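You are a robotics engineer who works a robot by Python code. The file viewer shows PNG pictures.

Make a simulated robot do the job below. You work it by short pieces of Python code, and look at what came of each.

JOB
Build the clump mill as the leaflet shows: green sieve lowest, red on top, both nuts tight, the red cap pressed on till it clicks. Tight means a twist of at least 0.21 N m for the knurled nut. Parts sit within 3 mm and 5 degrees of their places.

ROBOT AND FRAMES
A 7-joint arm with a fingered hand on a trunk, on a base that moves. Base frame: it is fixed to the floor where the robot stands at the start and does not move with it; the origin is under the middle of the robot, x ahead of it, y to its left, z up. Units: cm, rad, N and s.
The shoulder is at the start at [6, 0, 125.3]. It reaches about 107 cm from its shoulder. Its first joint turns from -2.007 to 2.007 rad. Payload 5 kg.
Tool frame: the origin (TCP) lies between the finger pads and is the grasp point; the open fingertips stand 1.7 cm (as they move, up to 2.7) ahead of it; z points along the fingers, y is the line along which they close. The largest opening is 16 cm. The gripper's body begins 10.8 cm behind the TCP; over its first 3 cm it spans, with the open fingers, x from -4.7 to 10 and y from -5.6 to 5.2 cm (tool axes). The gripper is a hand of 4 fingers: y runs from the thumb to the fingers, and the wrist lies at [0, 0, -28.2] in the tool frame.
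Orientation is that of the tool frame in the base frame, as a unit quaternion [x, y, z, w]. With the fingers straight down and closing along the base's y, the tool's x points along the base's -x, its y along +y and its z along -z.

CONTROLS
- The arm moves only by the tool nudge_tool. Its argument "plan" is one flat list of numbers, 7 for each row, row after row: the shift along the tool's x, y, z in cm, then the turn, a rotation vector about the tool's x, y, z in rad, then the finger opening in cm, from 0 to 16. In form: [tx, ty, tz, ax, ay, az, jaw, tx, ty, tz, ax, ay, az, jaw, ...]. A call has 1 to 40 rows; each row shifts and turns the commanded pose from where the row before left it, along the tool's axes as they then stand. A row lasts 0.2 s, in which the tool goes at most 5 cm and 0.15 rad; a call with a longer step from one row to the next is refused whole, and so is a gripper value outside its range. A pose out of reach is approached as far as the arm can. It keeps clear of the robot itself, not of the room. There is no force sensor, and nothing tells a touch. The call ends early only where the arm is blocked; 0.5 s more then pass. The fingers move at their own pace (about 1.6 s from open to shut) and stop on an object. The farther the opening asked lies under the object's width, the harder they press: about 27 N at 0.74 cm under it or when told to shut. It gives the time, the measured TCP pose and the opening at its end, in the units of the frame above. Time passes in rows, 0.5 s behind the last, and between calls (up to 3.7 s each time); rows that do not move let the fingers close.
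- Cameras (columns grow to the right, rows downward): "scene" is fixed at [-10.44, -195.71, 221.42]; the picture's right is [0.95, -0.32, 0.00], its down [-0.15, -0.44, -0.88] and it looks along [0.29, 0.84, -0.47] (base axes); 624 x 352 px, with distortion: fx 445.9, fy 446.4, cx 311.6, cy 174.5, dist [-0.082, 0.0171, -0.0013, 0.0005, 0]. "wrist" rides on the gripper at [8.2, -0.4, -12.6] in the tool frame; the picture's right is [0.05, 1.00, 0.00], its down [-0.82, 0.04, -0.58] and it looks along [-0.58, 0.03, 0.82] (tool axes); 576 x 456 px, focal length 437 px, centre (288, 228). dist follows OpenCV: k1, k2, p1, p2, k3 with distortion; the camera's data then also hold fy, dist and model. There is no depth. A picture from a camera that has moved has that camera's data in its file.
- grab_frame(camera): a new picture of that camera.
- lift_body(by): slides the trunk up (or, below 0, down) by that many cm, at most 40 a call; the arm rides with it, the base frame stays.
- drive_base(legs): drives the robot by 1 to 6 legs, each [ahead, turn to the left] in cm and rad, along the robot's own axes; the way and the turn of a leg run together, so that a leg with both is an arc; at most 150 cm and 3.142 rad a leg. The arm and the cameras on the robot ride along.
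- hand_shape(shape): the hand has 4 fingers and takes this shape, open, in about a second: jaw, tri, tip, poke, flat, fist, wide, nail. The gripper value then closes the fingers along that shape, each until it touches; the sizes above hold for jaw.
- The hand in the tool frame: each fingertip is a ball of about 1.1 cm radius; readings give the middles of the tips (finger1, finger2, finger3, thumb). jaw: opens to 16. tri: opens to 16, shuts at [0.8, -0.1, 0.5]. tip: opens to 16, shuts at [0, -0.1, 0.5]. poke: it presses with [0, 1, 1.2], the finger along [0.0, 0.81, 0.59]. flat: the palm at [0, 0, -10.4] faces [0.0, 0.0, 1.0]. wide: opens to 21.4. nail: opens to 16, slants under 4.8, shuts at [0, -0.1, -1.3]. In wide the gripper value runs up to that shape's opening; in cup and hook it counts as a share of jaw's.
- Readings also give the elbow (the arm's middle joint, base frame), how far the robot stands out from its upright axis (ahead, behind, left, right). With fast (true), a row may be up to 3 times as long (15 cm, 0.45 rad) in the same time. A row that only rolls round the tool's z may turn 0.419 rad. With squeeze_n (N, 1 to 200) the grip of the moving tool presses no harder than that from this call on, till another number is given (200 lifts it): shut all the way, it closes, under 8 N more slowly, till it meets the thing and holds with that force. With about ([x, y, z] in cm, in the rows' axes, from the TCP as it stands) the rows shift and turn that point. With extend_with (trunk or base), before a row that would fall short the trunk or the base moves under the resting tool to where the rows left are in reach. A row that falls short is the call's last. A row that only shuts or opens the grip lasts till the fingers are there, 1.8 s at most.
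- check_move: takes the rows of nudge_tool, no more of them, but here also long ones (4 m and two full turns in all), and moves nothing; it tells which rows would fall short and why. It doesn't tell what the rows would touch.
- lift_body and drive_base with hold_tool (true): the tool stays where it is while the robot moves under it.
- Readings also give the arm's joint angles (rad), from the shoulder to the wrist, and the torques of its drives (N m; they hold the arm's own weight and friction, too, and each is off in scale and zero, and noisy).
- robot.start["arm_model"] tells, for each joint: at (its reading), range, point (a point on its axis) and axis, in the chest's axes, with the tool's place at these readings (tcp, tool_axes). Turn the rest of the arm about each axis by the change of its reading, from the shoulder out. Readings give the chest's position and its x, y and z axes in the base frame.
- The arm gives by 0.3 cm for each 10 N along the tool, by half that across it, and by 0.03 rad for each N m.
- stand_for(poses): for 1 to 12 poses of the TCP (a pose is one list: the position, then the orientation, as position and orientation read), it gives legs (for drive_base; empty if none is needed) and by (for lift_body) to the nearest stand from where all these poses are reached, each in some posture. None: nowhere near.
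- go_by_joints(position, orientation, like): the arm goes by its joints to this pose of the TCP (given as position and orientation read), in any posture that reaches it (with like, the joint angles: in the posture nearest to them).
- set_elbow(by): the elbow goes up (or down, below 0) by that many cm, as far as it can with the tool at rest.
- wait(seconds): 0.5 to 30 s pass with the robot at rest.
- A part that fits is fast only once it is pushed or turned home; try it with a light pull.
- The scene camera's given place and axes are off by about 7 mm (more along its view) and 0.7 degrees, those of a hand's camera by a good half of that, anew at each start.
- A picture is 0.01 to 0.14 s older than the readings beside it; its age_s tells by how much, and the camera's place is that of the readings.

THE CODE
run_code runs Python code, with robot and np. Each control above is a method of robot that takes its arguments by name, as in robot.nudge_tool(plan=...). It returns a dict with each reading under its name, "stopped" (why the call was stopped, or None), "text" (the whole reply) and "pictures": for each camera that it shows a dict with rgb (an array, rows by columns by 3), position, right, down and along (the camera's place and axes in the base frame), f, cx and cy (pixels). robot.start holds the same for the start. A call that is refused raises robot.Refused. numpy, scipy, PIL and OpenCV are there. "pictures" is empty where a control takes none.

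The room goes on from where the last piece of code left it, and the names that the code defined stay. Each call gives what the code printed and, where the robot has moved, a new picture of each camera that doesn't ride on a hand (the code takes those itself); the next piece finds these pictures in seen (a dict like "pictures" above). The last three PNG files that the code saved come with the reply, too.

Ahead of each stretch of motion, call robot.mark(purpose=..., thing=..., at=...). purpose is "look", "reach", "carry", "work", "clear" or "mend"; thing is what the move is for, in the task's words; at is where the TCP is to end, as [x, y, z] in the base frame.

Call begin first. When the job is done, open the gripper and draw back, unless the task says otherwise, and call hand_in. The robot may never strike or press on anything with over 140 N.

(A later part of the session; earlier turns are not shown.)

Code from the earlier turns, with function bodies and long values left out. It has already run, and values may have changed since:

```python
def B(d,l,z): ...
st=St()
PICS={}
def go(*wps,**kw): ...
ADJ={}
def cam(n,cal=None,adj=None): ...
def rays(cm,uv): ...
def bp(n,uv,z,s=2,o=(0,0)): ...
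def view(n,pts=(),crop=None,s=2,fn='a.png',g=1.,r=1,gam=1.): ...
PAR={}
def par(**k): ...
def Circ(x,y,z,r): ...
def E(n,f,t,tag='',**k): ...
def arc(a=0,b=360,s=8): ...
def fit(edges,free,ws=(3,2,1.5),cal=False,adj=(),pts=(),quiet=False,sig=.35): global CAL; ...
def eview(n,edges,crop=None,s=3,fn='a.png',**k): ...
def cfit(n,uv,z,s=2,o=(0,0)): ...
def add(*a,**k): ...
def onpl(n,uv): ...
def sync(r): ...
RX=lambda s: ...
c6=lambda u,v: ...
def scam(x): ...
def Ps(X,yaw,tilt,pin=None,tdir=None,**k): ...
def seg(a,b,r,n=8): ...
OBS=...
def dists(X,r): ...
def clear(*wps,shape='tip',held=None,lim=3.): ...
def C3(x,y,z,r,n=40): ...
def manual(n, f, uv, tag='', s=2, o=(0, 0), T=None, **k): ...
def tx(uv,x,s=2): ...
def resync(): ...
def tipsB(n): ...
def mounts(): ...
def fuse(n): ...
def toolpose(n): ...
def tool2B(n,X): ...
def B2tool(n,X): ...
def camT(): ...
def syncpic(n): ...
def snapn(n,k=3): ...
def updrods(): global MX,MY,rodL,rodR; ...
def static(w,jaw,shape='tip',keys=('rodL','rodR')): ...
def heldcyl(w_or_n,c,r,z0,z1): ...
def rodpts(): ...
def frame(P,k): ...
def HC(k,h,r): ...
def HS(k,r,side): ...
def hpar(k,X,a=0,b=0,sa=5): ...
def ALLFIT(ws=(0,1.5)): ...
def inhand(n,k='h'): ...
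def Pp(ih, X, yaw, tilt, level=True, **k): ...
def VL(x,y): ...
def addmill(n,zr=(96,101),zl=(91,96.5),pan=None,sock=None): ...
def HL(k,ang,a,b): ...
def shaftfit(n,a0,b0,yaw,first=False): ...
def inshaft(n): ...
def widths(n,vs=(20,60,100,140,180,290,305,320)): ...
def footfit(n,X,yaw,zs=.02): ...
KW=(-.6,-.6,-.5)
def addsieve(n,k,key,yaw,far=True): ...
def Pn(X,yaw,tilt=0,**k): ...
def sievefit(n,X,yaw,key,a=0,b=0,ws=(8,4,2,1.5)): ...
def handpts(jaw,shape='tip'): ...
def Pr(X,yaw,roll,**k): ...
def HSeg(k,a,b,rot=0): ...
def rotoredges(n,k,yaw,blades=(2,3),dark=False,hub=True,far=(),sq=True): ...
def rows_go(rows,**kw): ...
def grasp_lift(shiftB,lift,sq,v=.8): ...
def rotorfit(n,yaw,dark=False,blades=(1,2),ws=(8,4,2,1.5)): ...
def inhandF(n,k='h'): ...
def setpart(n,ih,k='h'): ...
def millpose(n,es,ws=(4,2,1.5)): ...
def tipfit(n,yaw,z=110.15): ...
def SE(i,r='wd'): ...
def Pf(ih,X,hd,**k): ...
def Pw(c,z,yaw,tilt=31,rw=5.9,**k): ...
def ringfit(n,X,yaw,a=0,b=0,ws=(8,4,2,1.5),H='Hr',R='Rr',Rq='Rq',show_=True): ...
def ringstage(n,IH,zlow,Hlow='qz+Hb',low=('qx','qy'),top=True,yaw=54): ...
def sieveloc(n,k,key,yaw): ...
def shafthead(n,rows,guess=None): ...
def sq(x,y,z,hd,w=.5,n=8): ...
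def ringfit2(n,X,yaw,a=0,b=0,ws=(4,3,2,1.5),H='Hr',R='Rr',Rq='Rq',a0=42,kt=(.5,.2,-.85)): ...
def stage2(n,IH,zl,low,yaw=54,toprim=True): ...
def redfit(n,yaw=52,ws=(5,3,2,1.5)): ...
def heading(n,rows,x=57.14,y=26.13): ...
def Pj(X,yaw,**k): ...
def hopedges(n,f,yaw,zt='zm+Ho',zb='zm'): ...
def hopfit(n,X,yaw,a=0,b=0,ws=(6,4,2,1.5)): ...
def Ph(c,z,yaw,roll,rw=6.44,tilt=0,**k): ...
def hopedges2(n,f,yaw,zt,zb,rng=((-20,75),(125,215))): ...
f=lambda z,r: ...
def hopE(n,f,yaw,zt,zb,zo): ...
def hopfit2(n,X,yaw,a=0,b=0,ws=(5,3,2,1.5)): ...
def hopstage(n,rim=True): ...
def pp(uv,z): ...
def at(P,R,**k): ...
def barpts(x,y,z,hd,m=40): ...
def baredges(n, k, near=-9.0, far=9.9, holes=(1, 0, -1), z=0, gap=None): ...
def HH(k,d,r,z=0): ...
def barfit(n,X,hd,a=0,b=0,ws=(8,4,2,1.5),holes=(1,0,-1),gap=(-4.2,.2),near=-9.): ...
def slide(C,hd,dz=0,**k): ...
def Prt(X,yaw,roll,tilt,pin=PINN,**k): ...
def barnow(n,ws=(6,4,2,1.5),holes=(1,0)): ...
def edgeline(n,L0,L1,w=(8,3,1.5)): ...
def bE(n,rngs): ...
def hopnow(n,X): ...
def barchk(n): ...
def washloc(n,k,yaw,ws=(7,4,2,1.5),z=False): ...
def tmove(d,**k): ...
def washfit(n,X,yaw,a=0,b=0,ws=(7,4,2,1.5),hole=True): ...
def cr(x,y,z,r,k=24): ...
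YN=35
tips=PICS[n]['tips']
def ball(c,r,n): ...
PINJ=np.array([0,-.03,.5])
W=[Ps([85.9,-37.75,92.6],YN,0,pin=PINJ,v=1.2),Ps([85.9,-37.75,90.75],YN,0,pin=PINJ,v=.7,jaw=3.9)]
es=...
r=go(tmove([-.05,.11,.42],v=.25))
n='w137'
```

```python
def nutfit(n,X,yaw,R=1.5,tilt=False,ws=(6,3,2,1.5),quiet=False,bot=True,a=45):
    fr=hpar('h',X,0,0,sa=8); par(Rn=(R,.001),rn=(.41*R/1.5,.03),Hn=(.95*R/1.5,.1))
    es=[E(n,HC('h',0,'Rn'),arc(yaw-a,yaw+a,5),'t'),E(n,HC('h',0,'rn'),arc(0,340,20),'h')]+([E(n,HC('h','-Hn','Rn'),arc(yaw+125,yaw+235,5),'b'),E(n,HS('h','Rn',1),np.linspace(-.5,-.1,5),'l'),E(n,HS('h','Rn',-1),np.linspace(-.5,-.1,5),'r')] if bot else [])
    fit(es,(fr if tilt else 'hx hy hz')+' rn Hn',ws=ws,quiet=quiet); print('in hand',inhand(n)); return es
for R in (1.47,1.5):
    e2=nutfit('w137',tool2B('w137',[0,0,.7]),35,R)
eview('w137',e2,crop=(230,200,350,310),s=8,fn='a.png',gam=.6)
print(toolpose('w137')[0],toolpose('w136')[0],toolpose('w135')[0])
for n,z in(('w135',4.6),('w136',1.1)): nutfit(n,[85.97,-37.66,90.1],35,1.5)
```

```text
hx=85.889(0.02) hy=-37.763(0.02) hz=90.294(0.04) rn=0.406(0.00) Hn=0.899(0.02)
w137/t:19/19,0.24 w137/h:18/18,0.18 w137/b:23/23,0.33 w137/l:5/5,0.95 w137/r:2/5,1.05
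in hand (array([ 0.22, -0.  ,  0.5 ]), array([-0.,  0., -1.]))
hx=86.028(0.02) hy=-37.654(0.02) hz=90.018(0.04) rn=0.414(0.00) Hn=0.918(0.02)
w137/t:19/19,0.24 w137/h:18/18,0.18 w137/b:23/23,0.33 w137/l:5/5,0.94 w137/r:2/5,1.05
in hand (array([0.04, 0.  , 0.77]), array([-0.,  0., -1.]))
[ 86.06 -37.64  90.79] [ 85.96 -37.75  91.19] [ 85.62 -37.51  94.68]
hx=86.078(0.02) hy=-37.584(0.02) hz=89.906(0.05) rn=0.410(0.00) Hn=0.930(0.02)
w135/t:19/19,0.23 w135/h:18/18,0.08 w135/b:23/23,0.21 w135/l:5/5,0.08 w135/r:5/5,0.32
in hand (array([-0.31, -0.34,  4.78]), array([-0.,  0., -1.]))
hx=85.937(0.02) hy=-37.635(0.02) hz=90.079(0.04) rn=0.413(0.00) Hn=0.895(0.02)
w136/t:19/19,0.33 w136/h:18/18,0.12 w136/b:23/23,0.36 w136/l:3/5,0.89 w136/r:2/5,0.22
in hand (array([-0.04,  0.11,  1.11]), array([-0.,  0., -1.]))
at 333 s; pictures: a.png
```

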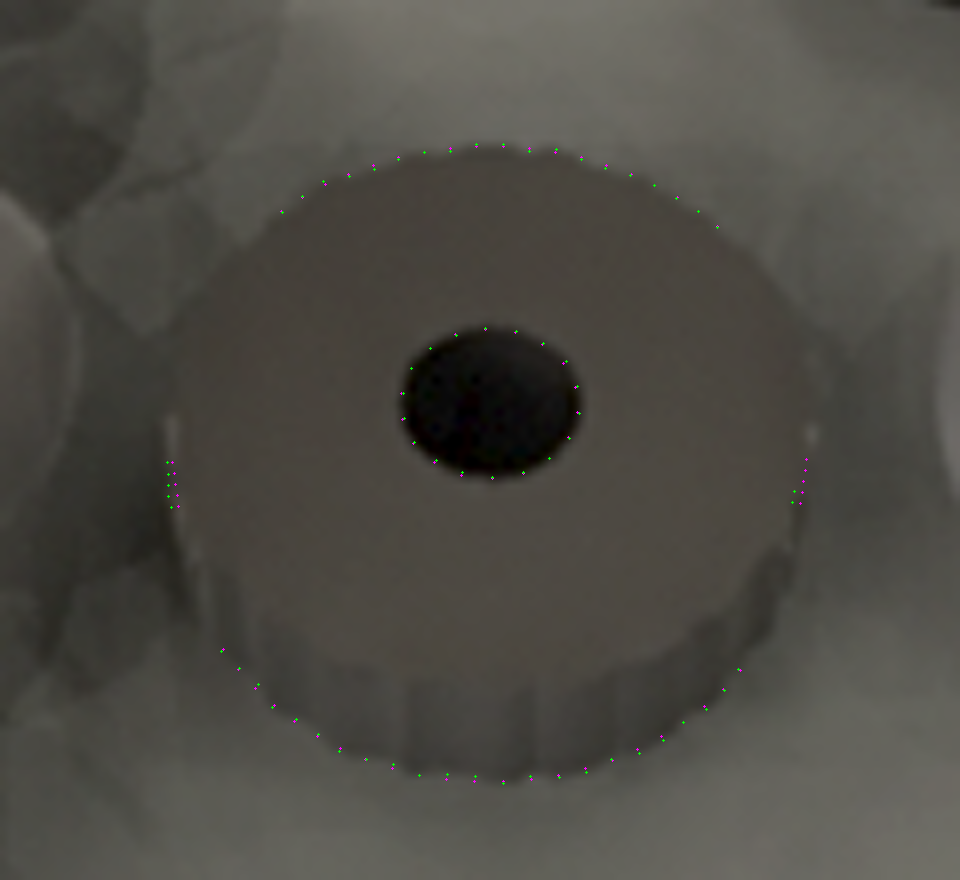

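```python
r=rows_go([[.13,0,.17,0,0,0,3.9],[0,0,0,0,0,0,0]],squeeze_n=8); print(r['fingertips'])
r=rows_go([[0,0,-.8,0,0,0,0]]*3); print(r['fingertips'])
snapn('w138'); n='w138'
e2=nutfit(n,tool2B(n,[0,0,.5]),35,1.48,tilt=True)
eview(n,e2,crop=(170,150,410,350),s=4,fn='a.png',gam=.6)
```

```text
t 334.4 pos [93.94 -0.29 90.94] B [ 86.03 -37.72  90.94] err [0.27 0.07 0.28] rerr [ 0.17 -0.3   0.32] grip 2.33 elbowB [ 47.29 -37.27 128.02] stopped None
   q [0.387, 1.077, 0.648, 0.96, -1.025, 1.491, -2.574] tau [-0.34, -43.27, 5.1, -6.6, 0.43, 0.22, -0.01] chest [16.87, -16.14, 112.25]
[[2.95, 1.8, 0.65], [-0.02, 2.47, 0.56], [-3.05, 1.94, 0.65], [0.05, -2.64, 0.35]]
t 335.5 pos [93.84 -0.28 93.02] B [ 85.95 -37.68  93.02] err [ 0.17  0.08 -0.04] rerr [ 0.21 -0.14  0.42] grip 1.54 elbowB [ 47.04 -37.04 129.04] stopped None
   q [0.384, 1.051, 0.644, 0.942, -1.019, 1.538, -2.608] tau [0.08, -45.78, 5.77, -7.98, 0.16, 0.03, -0.08] chest [16.9, -16.14, 112.25]
[[3.01, 0.56, 0.63], [-0.02, 2.47, 0.56], [-3.03, 0.88, 0.43], [-0.06, -2.34, 0.32]]
[array([ 89.97,  -7.56, 105.6 ]), array([ 89.97,  -7.56, 105.59])] 5.707335830896686
hx=85.484(0.08) hy=-38.009(0.04) hz=93.456(0.11) ha=10.774(1.48) hb=2.744(3.49) rn=0.357(0.01) Hn=0.853(0.09)
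w138/t:6/19,0.38 w138/h:2/18,0.14 w138/b:10/23,0.47 w138/l:0/5,0.00 w138/r:0/5,0.00
in hand (array([ 0.58, -0.04, -0.42]), array([ 0.06, -0.18, -0.98]))
at 336 s; pictures: scene, a.png
```

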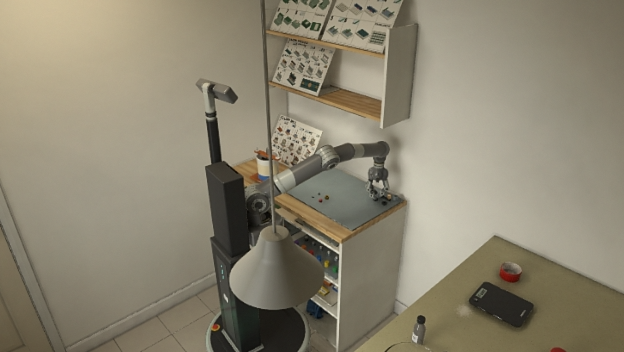

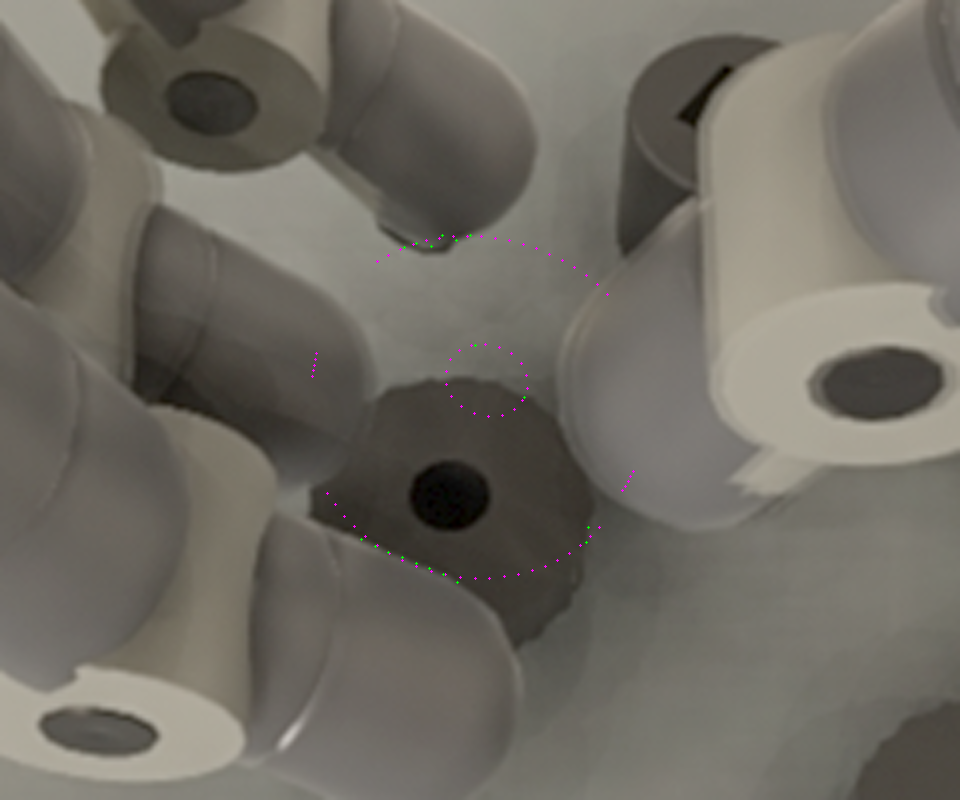

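```python
par(n1x=(85.95,1),n1y=(-37.7,1),n2x=(86.0,1),n2y=(-43.7,1),zn=(90.2,1),Rn=(1.48,.2),rn=(.41,.1),Hn=(.92,.5))
par(ux=(91.1,1),uy=(-37.25,1),uz=(91.1,1),uz0=(89.1,1),Ru=(1.28,.2))
es=[]
for n,y in (('w37',0),('w38',0),('w39',0),('w135',35),('w136',35),('w137',35)):
    for k in (('n1','n2') if n not in('w136','w137') else ('n1',)):
        a=80 if n not in('w136','w137') else 45
        es+=[E(n,Circ(k+'x',k+'y','zn','Rn'),arc(y-a,y+a,8),'t'),E(n,Circ(k+'x',k+'y','zn','rn'),arc(0,340,20),'h'),E(n,Circ(k+'x',k+'y','zn-Hn','Rn'),arc(y+130,y+230,8),'b')]
    if n in('w37','w38','w39'): es+=[E(n,Circ('ux','uy','uz0','Ru'),arc(125,235,8),'ub')]
    if n in('w37','w39'): es+=[E(n,Circ('ux','uy','uz','Ru'),arc(-80,80,8),'ut')]
    if n=='w135': es+=[E(n,Circ('ux','uy','uz0','Ru'),arc(125,185,8),'ub'),E(n,Circ('ux','uy','uz','Ru'),arc(-20,100,8),'ut')]
    if n in('w136','w137'): es+=[E(n,Circ('ux','uy','uz0','Ru'),arc(125,215,8),'ub'),E(n,Circ('ux','uy','uz','Ru'),arc(-20,100,8),'ut')]
ADJ0=dict(ADJ)
fit(es,'n1x n1y n2x n2y zn Rn rn Hn ux uy uz uz0 Ru',ws=(5,3,2,1.5),adj=['w37','w38','w39','w135','w136','w137'])
print(B2tool('w137',[PAR['n1x'],PAR['n1y'],PAR['zn']]),{k:ADJ[k].round(3) for k in ['w37','w38','w39','w135','w136','w137']})
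eview('w137',es,crop=(200,90,420,320),s=4,fn='a.png',gam=.6)
eview('w39',es,crop=(190,20,410,170),s=5,fn='b.png',gam=.6)
```

```text
n1x=85.833(0.05) n1y=-37.768(0.03) n2x=85.905(0.05) n2y=-43.723(0.02) zn=90.411(0.06) Rn=1.456(0.01) rn=0.396(0.00) Hn=0.902(0.01) ux=91.238(0.08) uy=-37.214(0.03) uz=91.186(0.06) uz0=89.065(0.07) Ru=1.251(0.01)
w37/t:21/21,0.13 w37/h:18/18,0.17 w37/b:10/13,0.28 w37/t:21/21,0.17 w37/h:18/18,0.17 w37/b:10/13,0.23 w37/ub:14/14,0.06 w37/ut:21/21,0.09 w38/t:21/21,0.16 w38/h:18/18,0.12 w38/b:11/13,0.36 w38/t:21/21,0.21 w38/h:18/18,0.07 w38/b:10/13,0.12 w38/ub:14/14,0.08 w39/t:21/21,0.14 w39/h:18/18,0.26 w39/b:13/13,0.09 w39/t:21/21,0.16 w39/h:18/18,0.12 w39/b:12/13,0.18 w39/ub:14/14,0.08 w39/ut:21/21,0.07 w135/t:21/21,0.28 w135/h:18/18,0.04 w135/b:13/13,0.22 w135/t:20/21,0.35 w135/h:18/18,0.21 w135/b:13/13,0.40 w135/ub:8/8,0.07 w135/ut:16/16,0.10 w136/t:12/12,0.26 w136/h:18/18,0.21 w136/b:13/13,0.24 w136/ub:12/12,0.07 w136/ut:16/16,0.11 w137/t:12/12,0.25 w137/h:18/18,0.19 w137/b:13/13,0.21 w137/ub:12/12,0.09 w137/ut:16/16,0.09
[ 0.28 -0.02  0.39] {'w37': array([ 0.01,  0.  ,  0.01, -0.  ,  0.  ,  0.  ]), 'w38': array([ 0.01,  0.  , -0.05,  0.  ,  0.  ,  0.  ]), 'w39': array([-0.03, -0.03, -0.02,  0.  ,  0.  , -0.  ]), 'w135': array([ 0.03,  0.06, -0.01,  0.  , -0.  ,  0.  ]), 'w136': array([ 0.03, -0.02,  0.05,  0.  ,  0.  , -0.  ]), 'w137': array([-0.04, -0.  ,  0.  ,  0.  , -0.  , -0.  ])}
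at 336 s; pictures: a.png, b.png
```

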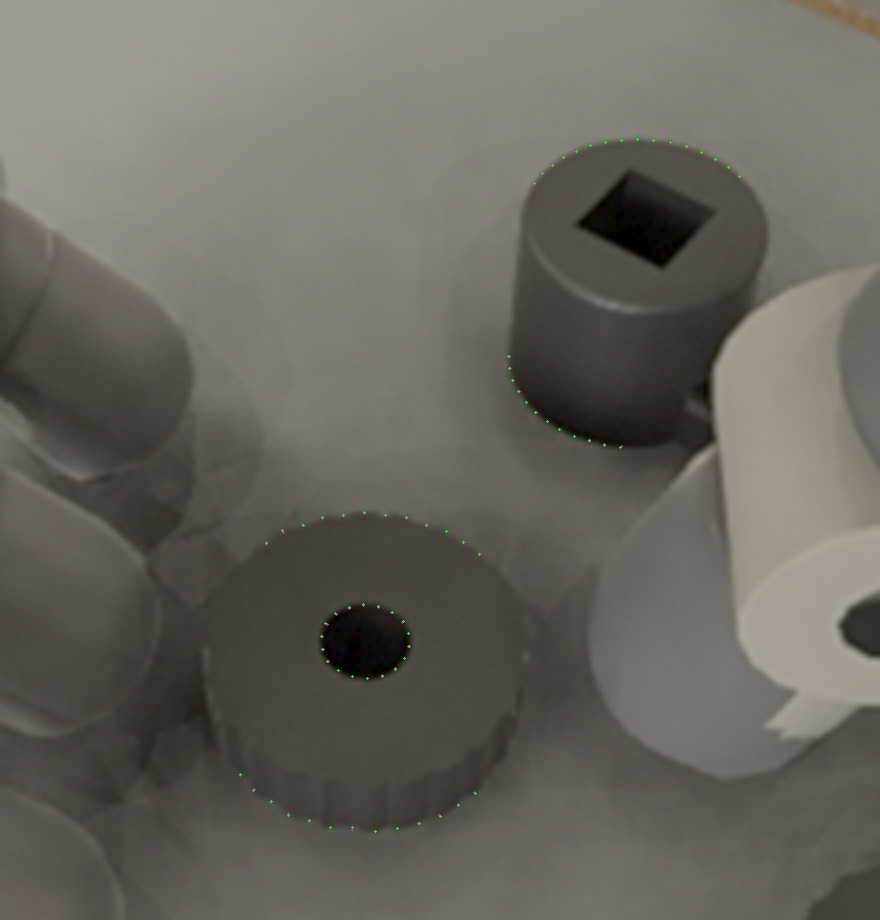

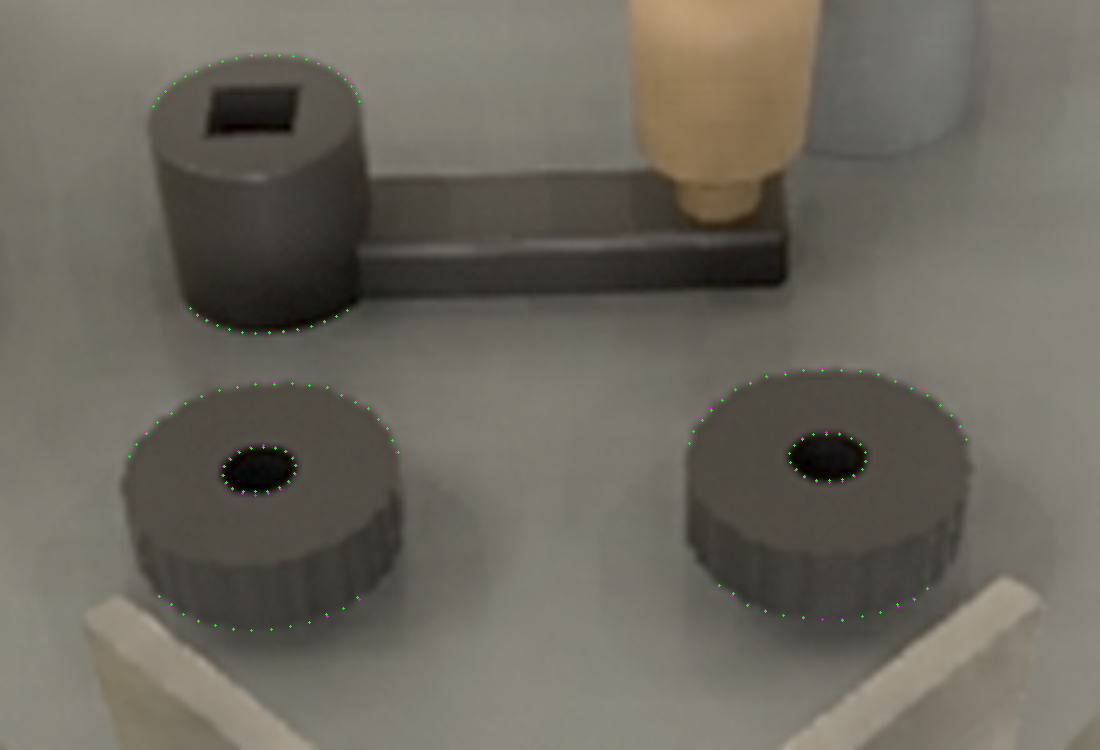

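```python
r=robot.grab_frame(camera='wrist'); print(r['text'])
snapn('w139'); n='w139'
par(Rn=(1.456,.01),rn=(.396,.01),Hn=(.9,.01),zn=(90.41,.1))
e2=[E(n,Circ('n1x','n1y','zn','Rn'),arc(35-100,35+15,8),'t'),E(n,Circ('n1x','n1y','zn','rn'),arc(0,340,20),'h')]
print(bp(n,[(450,495)],90.41,4,(170,150)))
X=bp(n,[(450,495)],90.41,4,(170,150)); par(n1x=(X[0],1),n1y=(X[1],1))
fit(e2,'n1x n1y',ws=(4,3,2)); print(B2tool(n,[PAR['n1x'],PAR['n1y'],90.41]),toolpose(n)[0])
eview(n,e2,crop=(120,130,440,380),s=3,fn='a.png',gam=.6)
```

```text
taken
[array([ 89.97,  -7.56, 105.59]), array([ 89.97,  -7.56, 105.59])] 4.3441599151234565
[ 85.72 -37.35  90.41]
n1x=85.709(0.00) n1y=-37.346(0.00)
w139/t:15/15,0.41 w139/h:18/18,0.23
[0.02 0.37 2.63] [ 85.93 -37.64  93.04]
at 336 s; pictures: a.png
```

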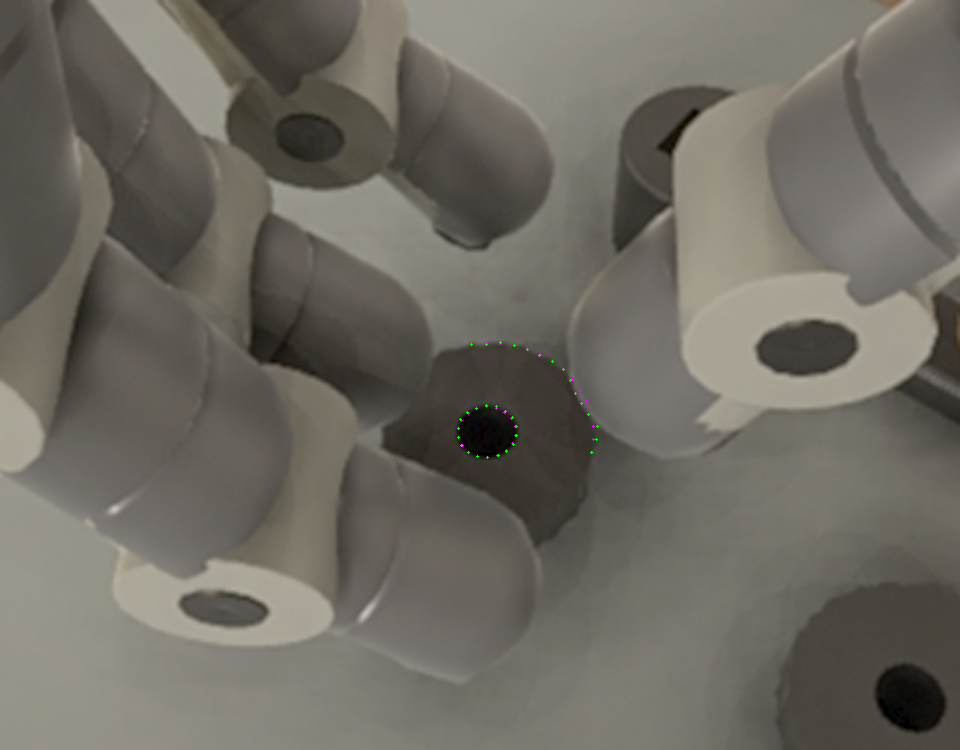

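```python
robot.mark(purpose="mend",thing="first knurled nut",at=[float(x) for x in st.p+st.R.apply([.02,.4,2.2])])
r=rows_go([[0,.4,0,0,0,0,3.9],[0,0,0,0,0,0,3.9],[.02,0,.7,0,0,0,3.9],[0,0,.7,0,0,0,3.9],[0,0,.5,0,0,0,3.9],[0,0,.28,0,0,0,3.9]],squeeze_n=12); print(r['fingertips'])
snapn('w140'); n='w140'
def nutfit(n,X,yaw,tilt=False,ws=(6,3,2,1.5),quiet=False,a=45,b=(125,235),z=True):
    fr=hpar('h',X,0,0,sa=8); par(Rn=1.456,rn=.396,Hn=.9)
    es=[E(n,HC('h',0,'Rn'),arc(yaw-a,yaw+a,5),'t'),E(n,HC('h',0,'rn'),arc(0,340,20),'h'),E(n,HC('h','-Hn','Rn'),arc(yaw+b[0],yaw+b[1],5),'b')]
    fit(es,(fr if tilt else 'hx hy'+(' hz' if z else '')),ws=ws,quiet=quiet); print('in hand',inhand(n)); return es
e2=nutfit(n,[85.71,-37.35,90.41],35)
eview(n,e2,crop=(170,150,410,350),s=4,fn='a.png',gam=.6)
```

```text
t 337.6 pos [93.5  -0.05 90.92] B [ 85.73 -37.33  90.92] err [0.18 0.12 0.04] rerr [ 0.21 -0.14  0.42] grip 3.87 elbowB [ 47.24 -37.65 128.12] stopped None
   q [0.4, 1.075, 0.674, 0.979, -1.044, 1.492, -2.56] tau [0.39, -46.26, 6.66, -7.49, 0.16, -0.08, -0.03] chest [16.9, -16.13, 112.32]
[[3.01, 3.02, 0.6], [0.07, 3.06, 0.71], [-3.04, 2.98, 0.59], [0.03, -3.2, 0.32]]
[array([ 89.7 ,  -7.32, 103.32]), array([ 89.7 ,  -7.32, 103.32])] 7.600511695906433
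hx=85.758(0.01) hy=-37.423(0.01) hz=90.343(0.02)
w140/t:19/19,0.21 w140/h:18/18,0.15 w140/b:23/23,0.31
in hand (array([ 0.06, -0.09,  0.51]), array([-0., -0., -1.]))
at 338 s; pictures: scene, a.png
```

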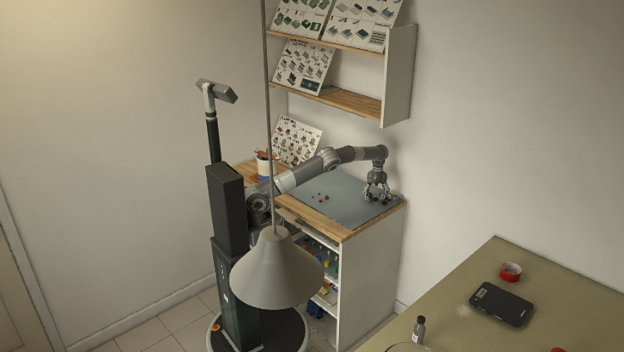

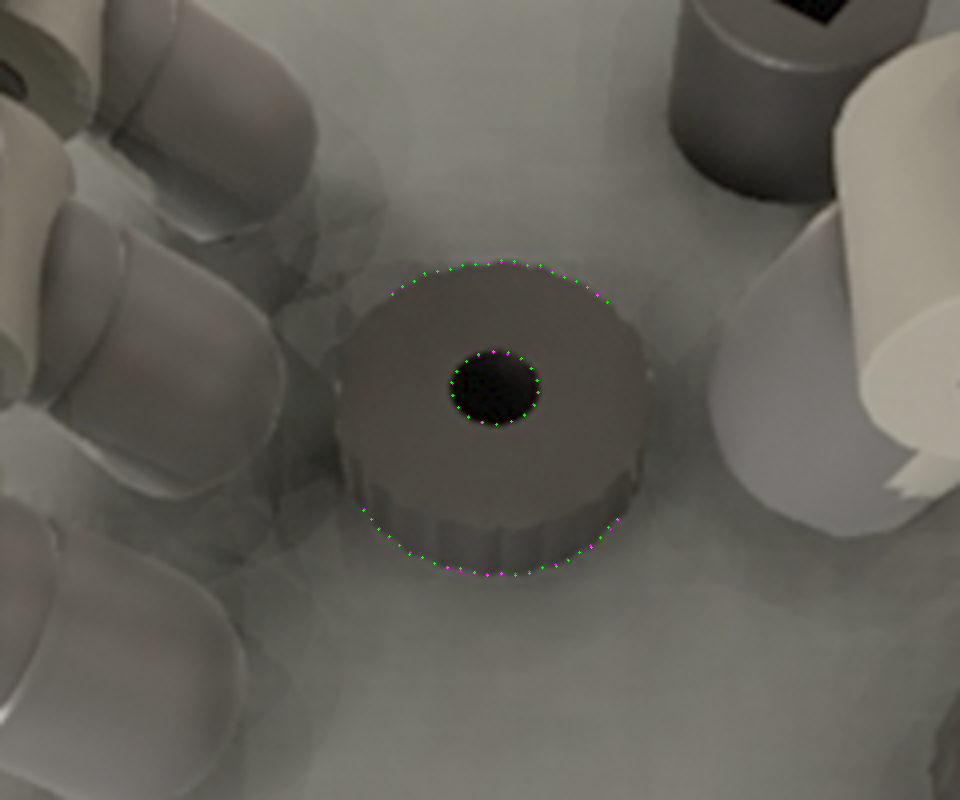

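```python
r=rows_go([[.04,-.03,.08,0,0,0,3.9],[0,0,0,0,0,0,2.3],[0,0,0,0,0,0,2.3]],squeeze_n=12); print(r['fingertips'])
snapn('w141'); n='w141'
e2=nutfit(n,[85.75,-37.4,90.38],35,tilt=True)
eview(n,e2,crop=(170,150,410,350),s=4,fn='a.png',gam=.6)
```

```text
t 339.3 pos [93.55 -0.09 90.73] B [ 85.76 -37.39  90.73] err [ 0.23  0.13 -0.07] rerr [ 0.31 -0.09  0.42] grip 2.5 elbowB [ 47.21 -37.64 127.85] stopped None
   q [0.403, 1.075, 0.674, 0.981, -1.044, 1.489, -2.56] tau [-0.3, -45.78, 6.29, -7.41, 0.16, 0.01, -0.03] chest [16.89, -16.13, 112.32]
[[3.01, 1.85, 0.39], [-0.05, 2.53, 0.68], [-2.98, 1.71, 0.37], [0.04, -2.16, 0.28]]
[array([ 89.59,  -7.43, 103.29]), array([ 89.59,  -7.43, 103.29])] 5.498162361923327
hx=85.931(0.01) hy=-37.208(0.01) hz=89.913(0.03) ha=15.459(0.81) hb=0.069(0.78)
w141/t:18/19,0.20 w141/h:8/18,0.51 w141/b:21/23,0.37
in hand (array([-0.28, -0.01,  0.83]), array([ 0.15, -0.22, -0.96]))
at 339 s; pictures: scene, a.png
```

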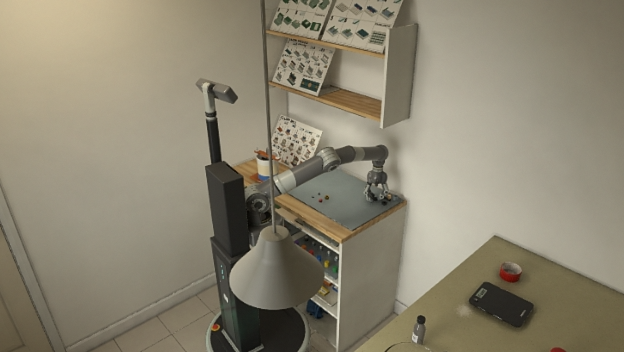

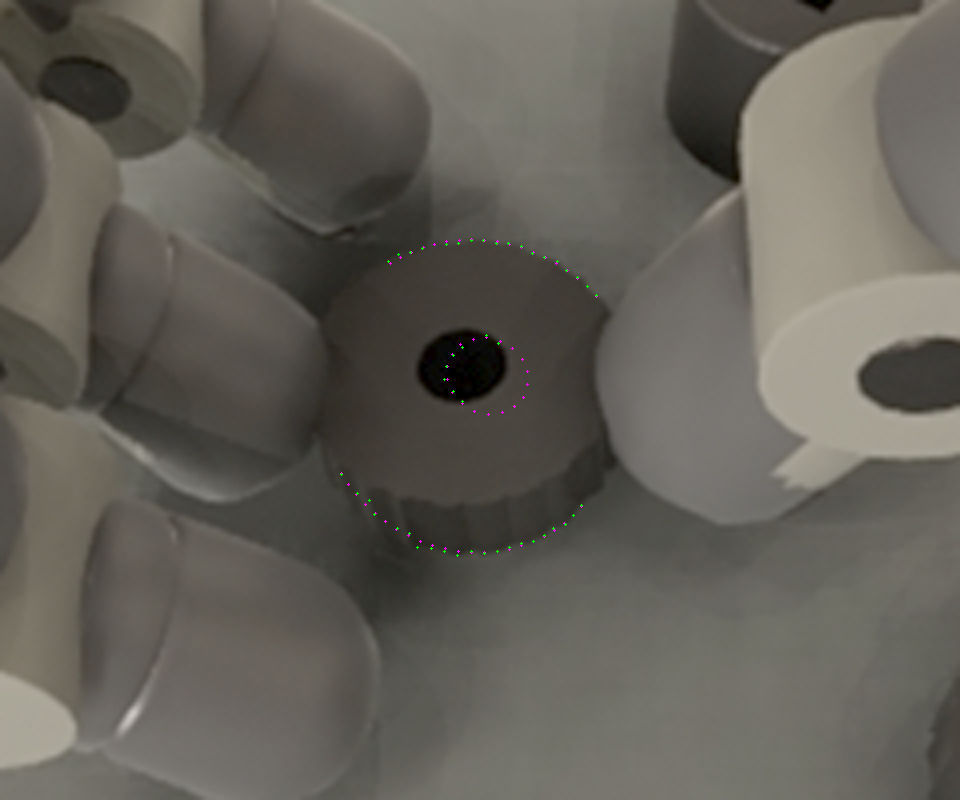

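```python
n='w141'
def hole2tool(n,uv,s,o,z):
    cm=cam(n); d=rays(cm,(np.array([uv],float)+.5)/s-.5+o)[0]; t,Rt=toolpose(n); C=B2tool(n,cm[0]); dd=d@Rt; return C+dd*(z-C[2])/dd[2]
X=hole2tool(n,(462,366),4,(170,150),.4); print(X)
e2=nutfit(n,tool2B(n,X),35,tilt=True,ws=(3,2,1.5),a=55,b=(140,240))
eview(n,e2,crop=(235,195,335,300),s=9,fn='a.png',gam=.5)
```

```text
[-0.1   0.21  0.4 ]
hx=85.614(0.02) hy=-37.158(0.01) hz=90.411(0.03) ha=-3.842(0.50) hb=-2.221(0.54)
w141/t:22/23,0.31 w141/h:18/18,0.12 w141/b:18/21,0.35
in hand (array([-0.06,  0.21,  0.33]), array([-0.01,  0.08, -1.  ]))
at 339 s; pictures: a.png
```

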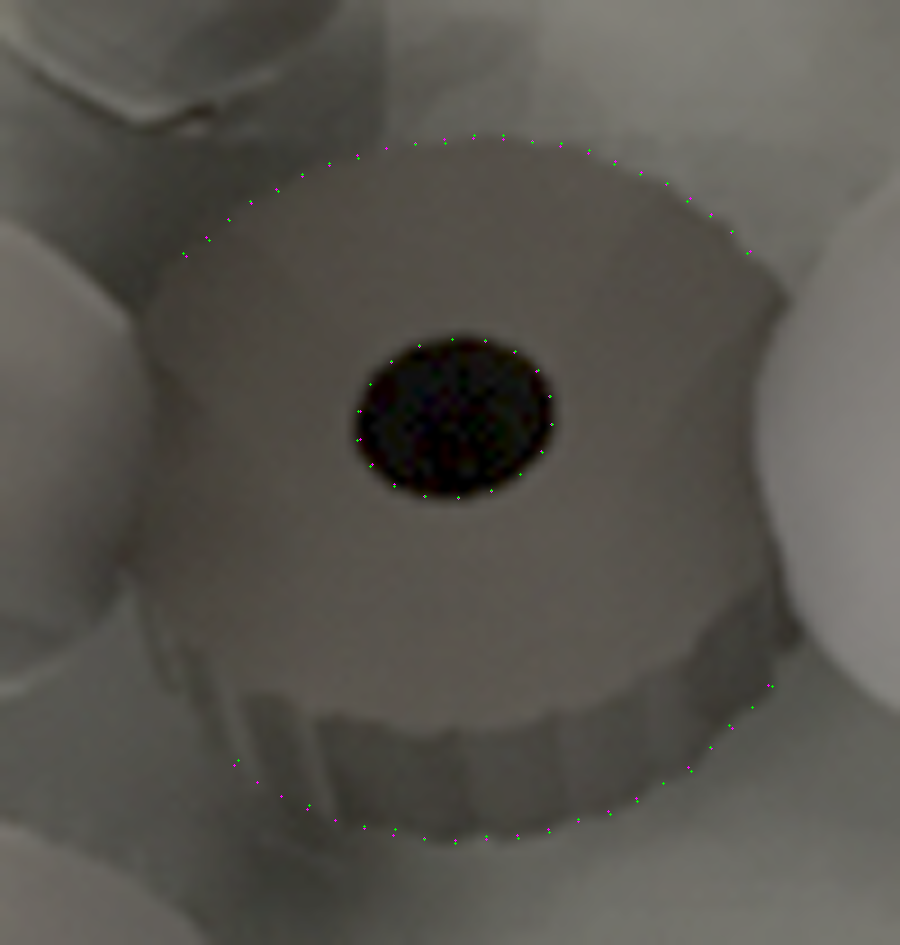

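```python
robot.mark(purpose="carry",thing="first knurled nut to the right rod",at=[float(x) for x in B(58.46,17.68,109)])
r=rows_go([[0,0,-.6,0,0,0,2.3],[0,0,-.9,0,0,0,2.3],[0,0,-1.3,0,0,0,2.3]]); print(r['fingertips'])
snapn('w142'); n='w142'
e2=nutfit(n,tool2B(n,[-.06,.21,.33]),35,tilt=True,ws=(4,3,2,1.5),a=55,b=(140,240))
eview(n,e2,crop=(170,150,410,350),s=4,fn='a.png',gam=.6)
```

```text
t 340.4 pos [93.59 -0.07 93.61] B [ 85.8  -37.38  93.61] err [0.27 0.15 0.01] rerr [ 0.21 -0.14  0.42] grip 2.28 elbowB [ 46.65 -37.01 128.82] stopped None
   q [0.396, 1.044, 0.668, 0.96, -1.038, 1.543, -2.594] tau [-0.51, -46.03, 5.8, -8.02, 0.06, 0.1, -0.09] chest [16.91, -16.13, 112.32]
[[2.96, 2.12, 0.57], [-0.04, 2.42, 0.73], [-3.02, 2.1, 0.56], [0.05, -2.61, 0.48]]
[array([ 89.69,  -7.45, 106.09]), array([ 89.69,  -7.45, 106.09])] 2.770197520711501
hx=85.816(0.01) hy=-37.339(0.01) hz=93.092(0.03) ha=-1.446(0.51) hb=0.740(0.53)
w142/t:23/23,0.32 w142/h:18/18,0.30 w142/b:21/21,0.32
in hand (array([-0.07,  0.01,  0.49]), array([-0.03,  0.01, -1.  ]))
at 340 s; pictures: scene, a.png
```

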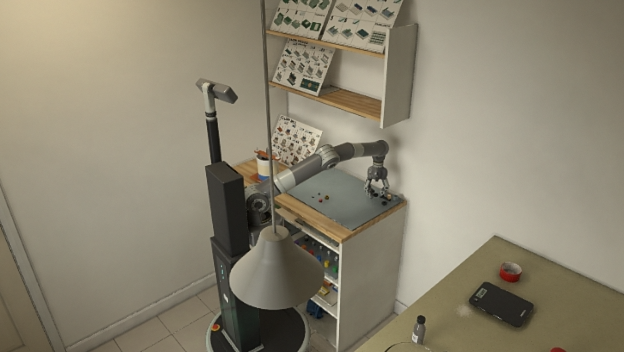

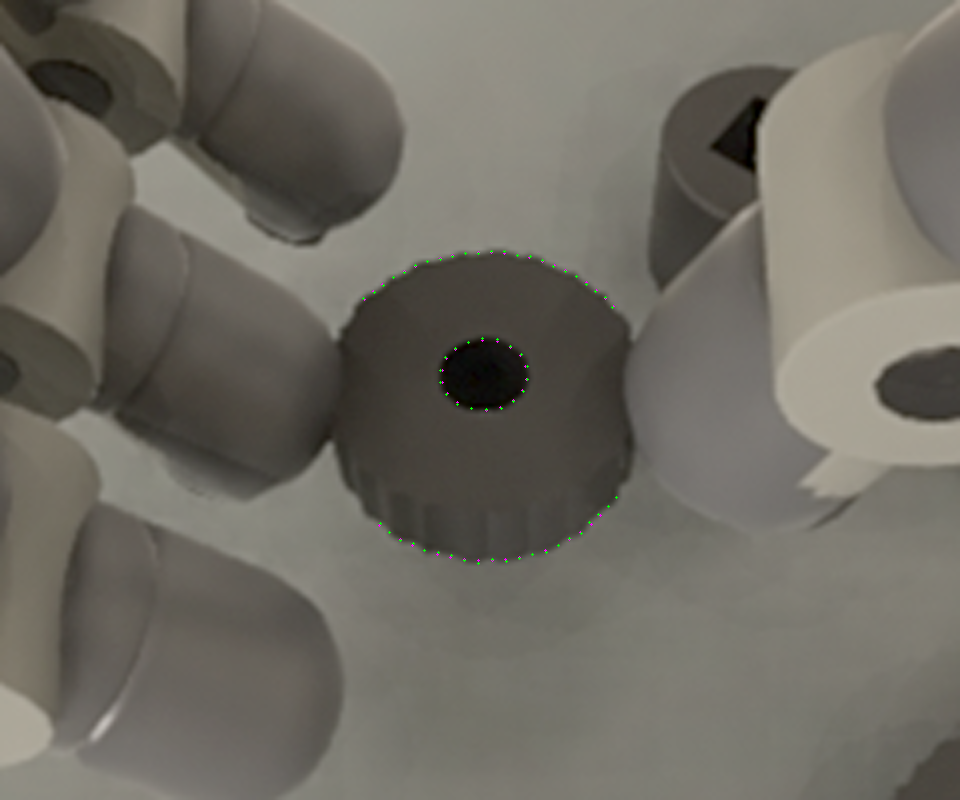

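```python
IH=(np.array([-.07,0,.49]),np.array([0,0,-1.])); RR=np.array([58.46,17.68]); del OBS['nutA']
HPN=np.array([[-.07,0,1.0,1.5],[-.07,0,1.3,.7]])
YS=100
W=[Pp(IH,[72,-20,97.5],48,0),Pp(IH,[61,3,110],80,0),Pp(IH,[RR[0],RR[1],110.3],YS,0,v=3),Pp(IH,[RR[0],RR[1],109.2],YS,0,v=.6)]
clear(*W,shape='jaw',held=HPN)
r=go(*W); print(r['fingertips'])
snapn('w143'); n='w143'
e2=nutfit(n,tool2B(n,IH[0]),YS,tilt=True,ws=(4,3,2,1.5),a=55,b=(140,240))
view(n,[cr(*RR,107.3,.385),cr(*RR,105.55,.385),cr(*RR,105.55,1.357,40)],crop=(170,150,410,350),s=4,fn='a.png',gam=.6)
view(n,[],s=2,fn='b.png',gam=.7)
```

```text
20 rows, reach 70.1 {'rodR': (1.5, 19), 'held-rodR': (-0.1, 19)} every row is in reach

t 344.9 pos [ 46.57  39.39 109.72] B [ 58.41  17.55 109.72] err [-0.03 -0.08  0.03] rerr [0.36 0.19 0.29] grip 2.43 elbowB [ 40.39 -17.36 141.73] stopped None
   q [-0.162, 0.663, 1.082, 1.431, -1.084, 1.662, -2.683] tau [0.43, -32.75, 7.7, -7.95, 0.21, -0.11, 0.0] chest [16.88, -16.12, 112.28]
[[3.08, 2.13, 0.5], [-0.04, 2.42, 0.73], [-3.0, 2.05, 0.55], [0.02, -2.38, 0.39]]
[array([ 51.57,  32.67, 122.17]), array([ 51.57,  32.67, 122.17])] 4.538947013076673
hx=58.322(0.01) hy=17.615(0.02) hz=109.221(0.03) ha=-0.643(0.52) hb=-1.737(0.58)
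w143/t:23/23,0.26 w143/h:18/18,0.40 w143/b:20/21,0.32
in hand (array([-0.12,  0.02,  0.47]), array([-0.02,  0.03, -1.  ]))
at 345 s; pictures: scene, a.png, b.png
```

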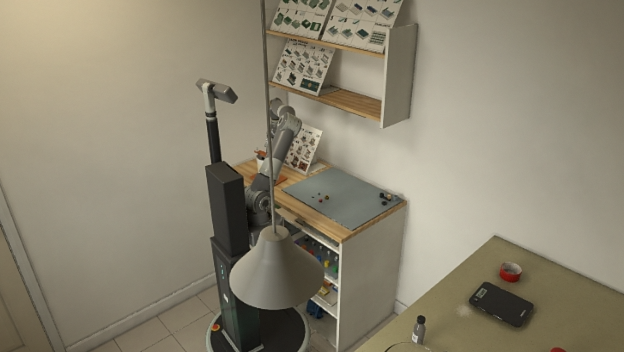

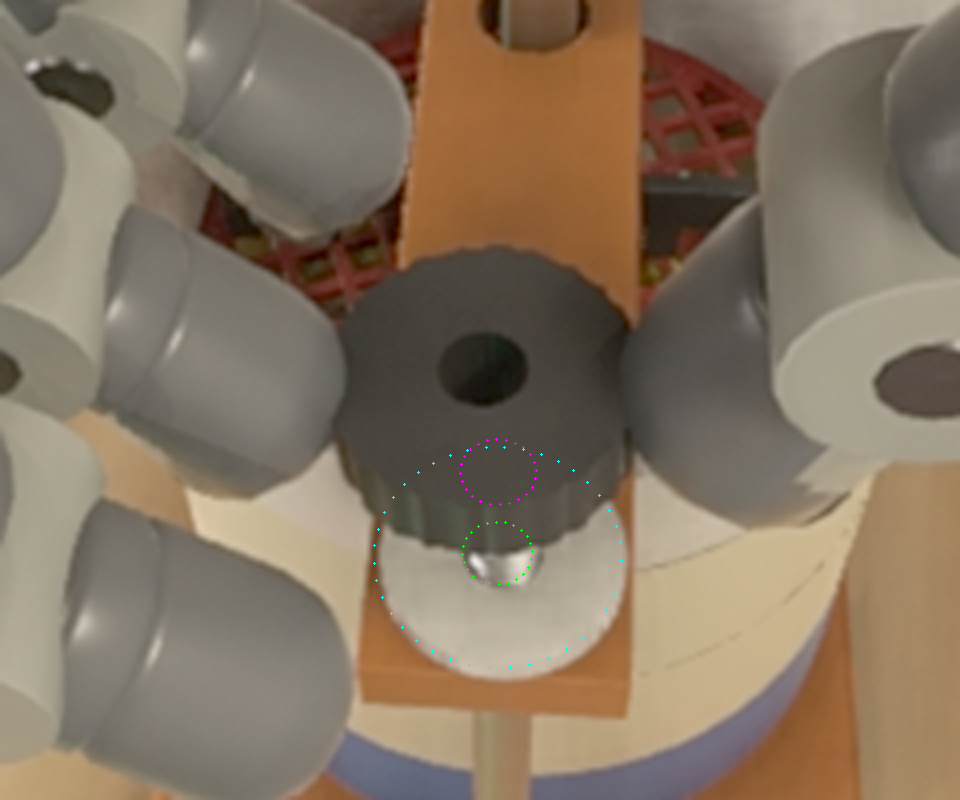

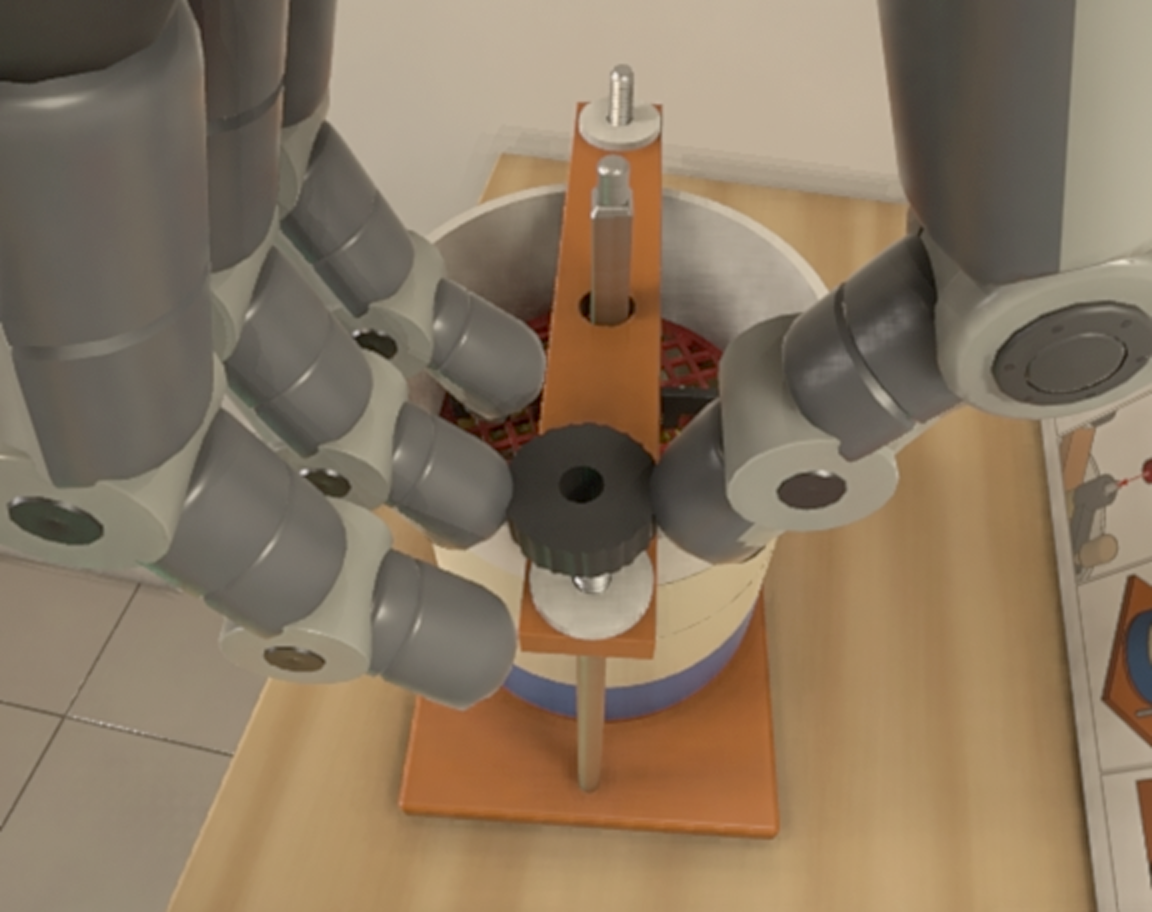

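```python
def washrod(n,X,yaw,z=105.55,a=(95,265),sz=.05,ws=(4,3,2,1.5)):
    par(wx=(X[0],.3),wy=(X[1],.3),wz=(z,sz))
    es=[E(n,Circ('wx','wy','wz-Hwa','Rwa'),arc(yaw+135,yaw+225,6),'b',key=KW),E(n,Circ('wx','wy','wz','Rwa'),np.r_[arc(yaw+a[0]-25,yaw+a[0]+10,6),arc(yaw+a[1]-10,yaw+a[1]+15,6)],'t',key=KW)]
    fit(es,'wx wy wz',ws=ws); return es
n='w143'
e3=washrod(n,RR,YS)
c,Rm=frame(PAR,'h'); print('nut bottom',c-1.35*Rm[:,2],'rod',PAR['wx'],PAR['wy'])
eview(n,e3,crop=(250,260,340,340),s=10,fn='a.png',gam=.8)
print(bp(n,[(502,588)],105.55,4,(170,150)))
```

```text
wx=58.516(0.01) wy=17.702(0.02) wz=105.543(0.04)
w143/b:16/16,0.12 w143/t:10/11,0.18
nut bottom [ 58.36  17.6  107.87] rod 58.51611171430516 17.702343350565187
[ 58.6   17.27 105.55]
at 345 s; pictures: a.png
```

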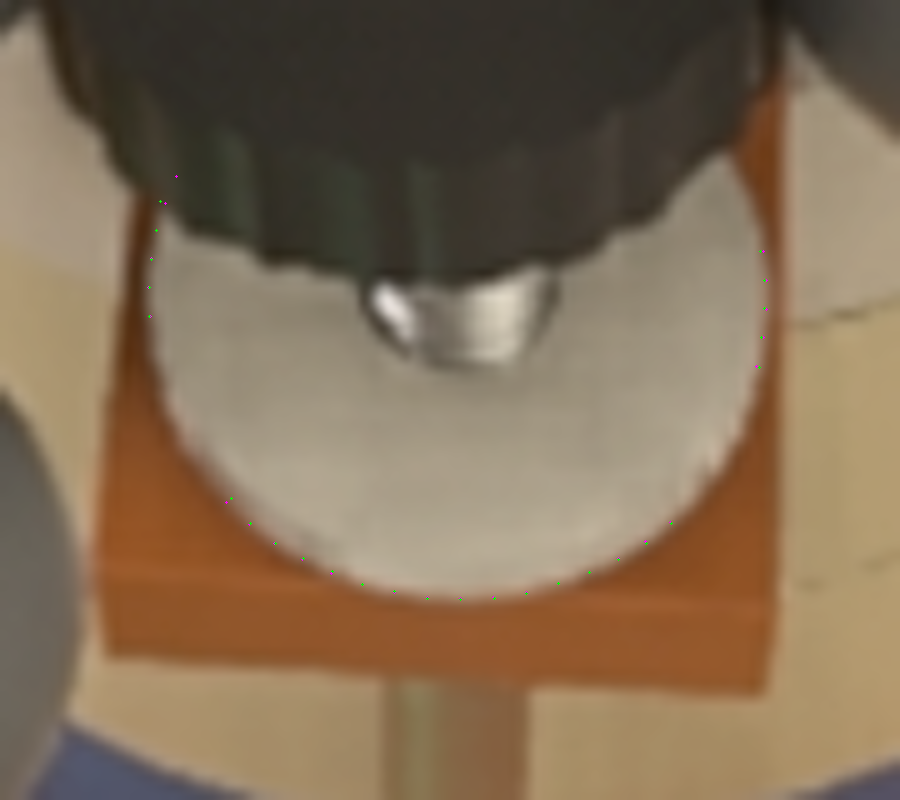

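```python
r=go(dict(p=st.p+B(.16,.09,-.42),v=.25)); print(r['fingertips'])
def nutrod(n,yaw,X=None,fn='a.png',w=True):
    snapn(n)
    e2=nutfit(n,tool2B(n,IH[0] if X is None else X),yaw,tilt=True,ws=(4,3,2,1.5),a=55,b=(140,240),quiet=True)
    c,Rm=frame(PAR,'h'); print('nut top',c,'bottom',c-1.35*Rm[:,2],'tilt',round(PAR['ha'],1),round(PAR['hb'],1))
    e3=washrod(n,ROD,yaw) if w else []
    eview(n,e2+e3,crop=(190,170,390,350),s=5,fn=fn,gam=.7)
ROD=np.array([58.51,17.69])
nutrod('w144',YS)
```

```text
t 345.5 pos [ 46.59  39.4  109.32] B [ 58.44  17.55 109.32] err [-0.12 -0.21  0.05] rerr [0.36 0.19 0.29] grip 2.43 elbowB [ 40.17 -17.46 141.47] stopped None
   q [-0.166, 0.668, 1.079, 1.433, -1.086, 1.653, -2.676] tau [0.19, -32.22, 7.57, -7.6, 0.13, -0.18, 0.0] chest [16.89, -16.1, 112.28]
[[3.08, 2.13, 0.5], [-0.04, 2.42, 0.73], [-3.0, 2.05, 0.55], [0.02, -2.38, 0.39]]
[array([ 51.58,  32.74, 121.8 ]), array([ 51.58,  32.74, 121.8 ])] 4.52282326185835
in hand (array([-0.1 ,  0.02,  0.45]), array([-0.02,  0.03, -1.  ]))
nut top [ 58.38  17.62 108.85] bottom [ 58.42  17.61 107.5 ] tilt -0.6 -1.8
wx=58.488(0.01) wy=17.605(0.02) wz=105.552(0.04)
w144/b:14/16,0.09 w144/t:11/11,0.05
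at 346 s; pictures: scene, a.png
```

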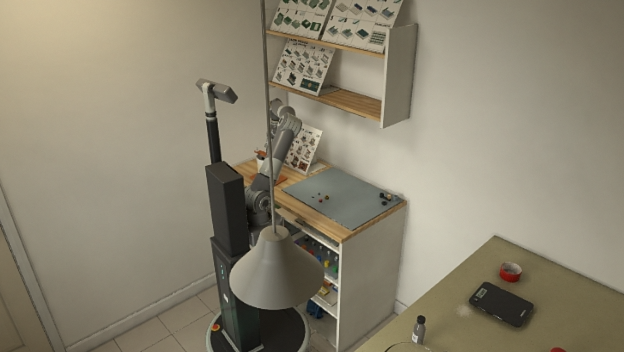

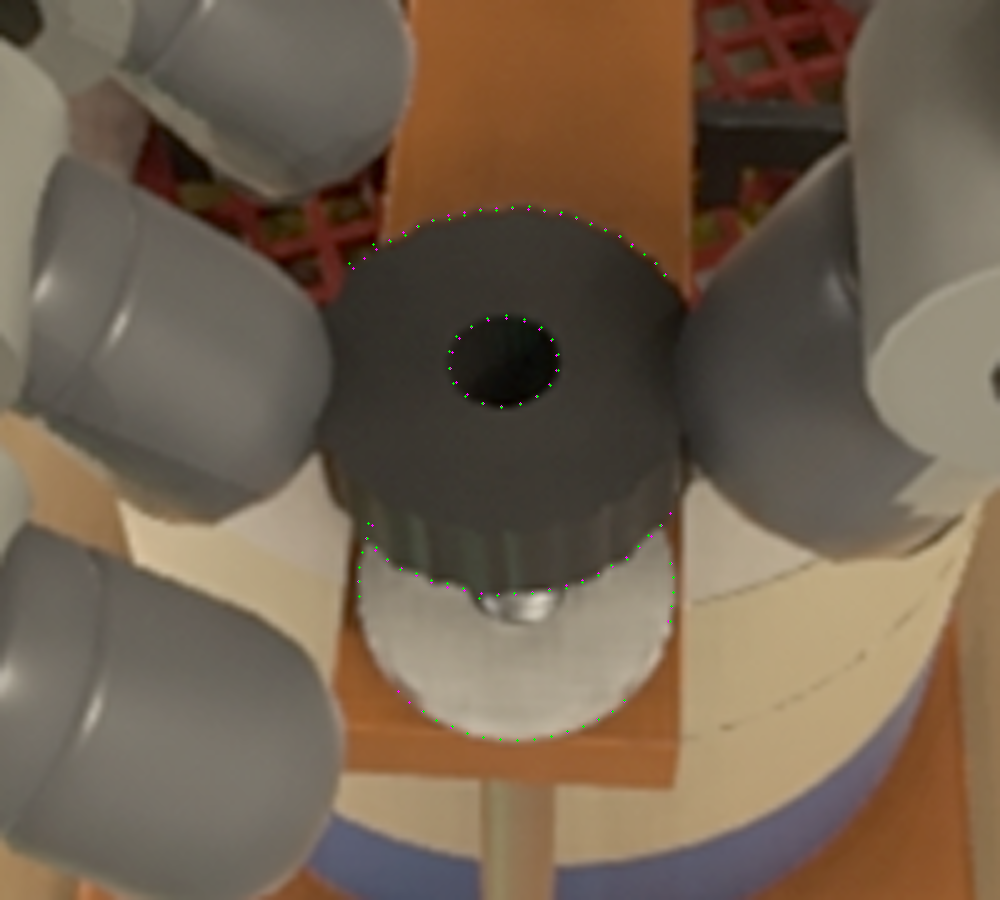

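```python
r=go(dict(p=st.p+B(.02,-.02,-.5),v=.17)); print(r['fingertips'])
nutrod('w145',YS)
```

```text
t 346.3 pos [ 46.59  39.41 108.94] B [ 58.44  17.56 108.94] err [-0.15 -0.19  0.17] rerr [0.36 0.19 0.29] grip 2.43 elbowB [ 40.26 -17.65 141.48] stopped None
   q [-0.164, 0.674, 1.077, 1.438, -1.084, 1.642, -2.669] tau [0.04, -32.15, 7.72, -7.47, 0.2, -0.11, -0.01] chest [16.89, -16.11, 112.28]
[[3.08, 2.13, 0.5], [-0.04, 2.42, 0.73], [-3.0, 2.05, 0.55], [0.02, -2.38, 0.39]]
[array([ 51.61,  32.8 , 121.31]), array([ 51.61,  32.8 , 121.31])] 2.977047291260559
in hand (array([-0.1 ,  0.03,  0.44]), array([-0.03,  0.05, -1.  ]))
nut top [ 58.38  17.66 108.42] bottom [ 58.45  17.64 107.07] tilt -0.7 -2.8
wx=58.404(0.01) wy=17.704(0.02) wz=105.528(0.04)
w145/b:16/16,0.10 w145/t:9/11,0.18
at 346 s; pictures: scene, a.png
```

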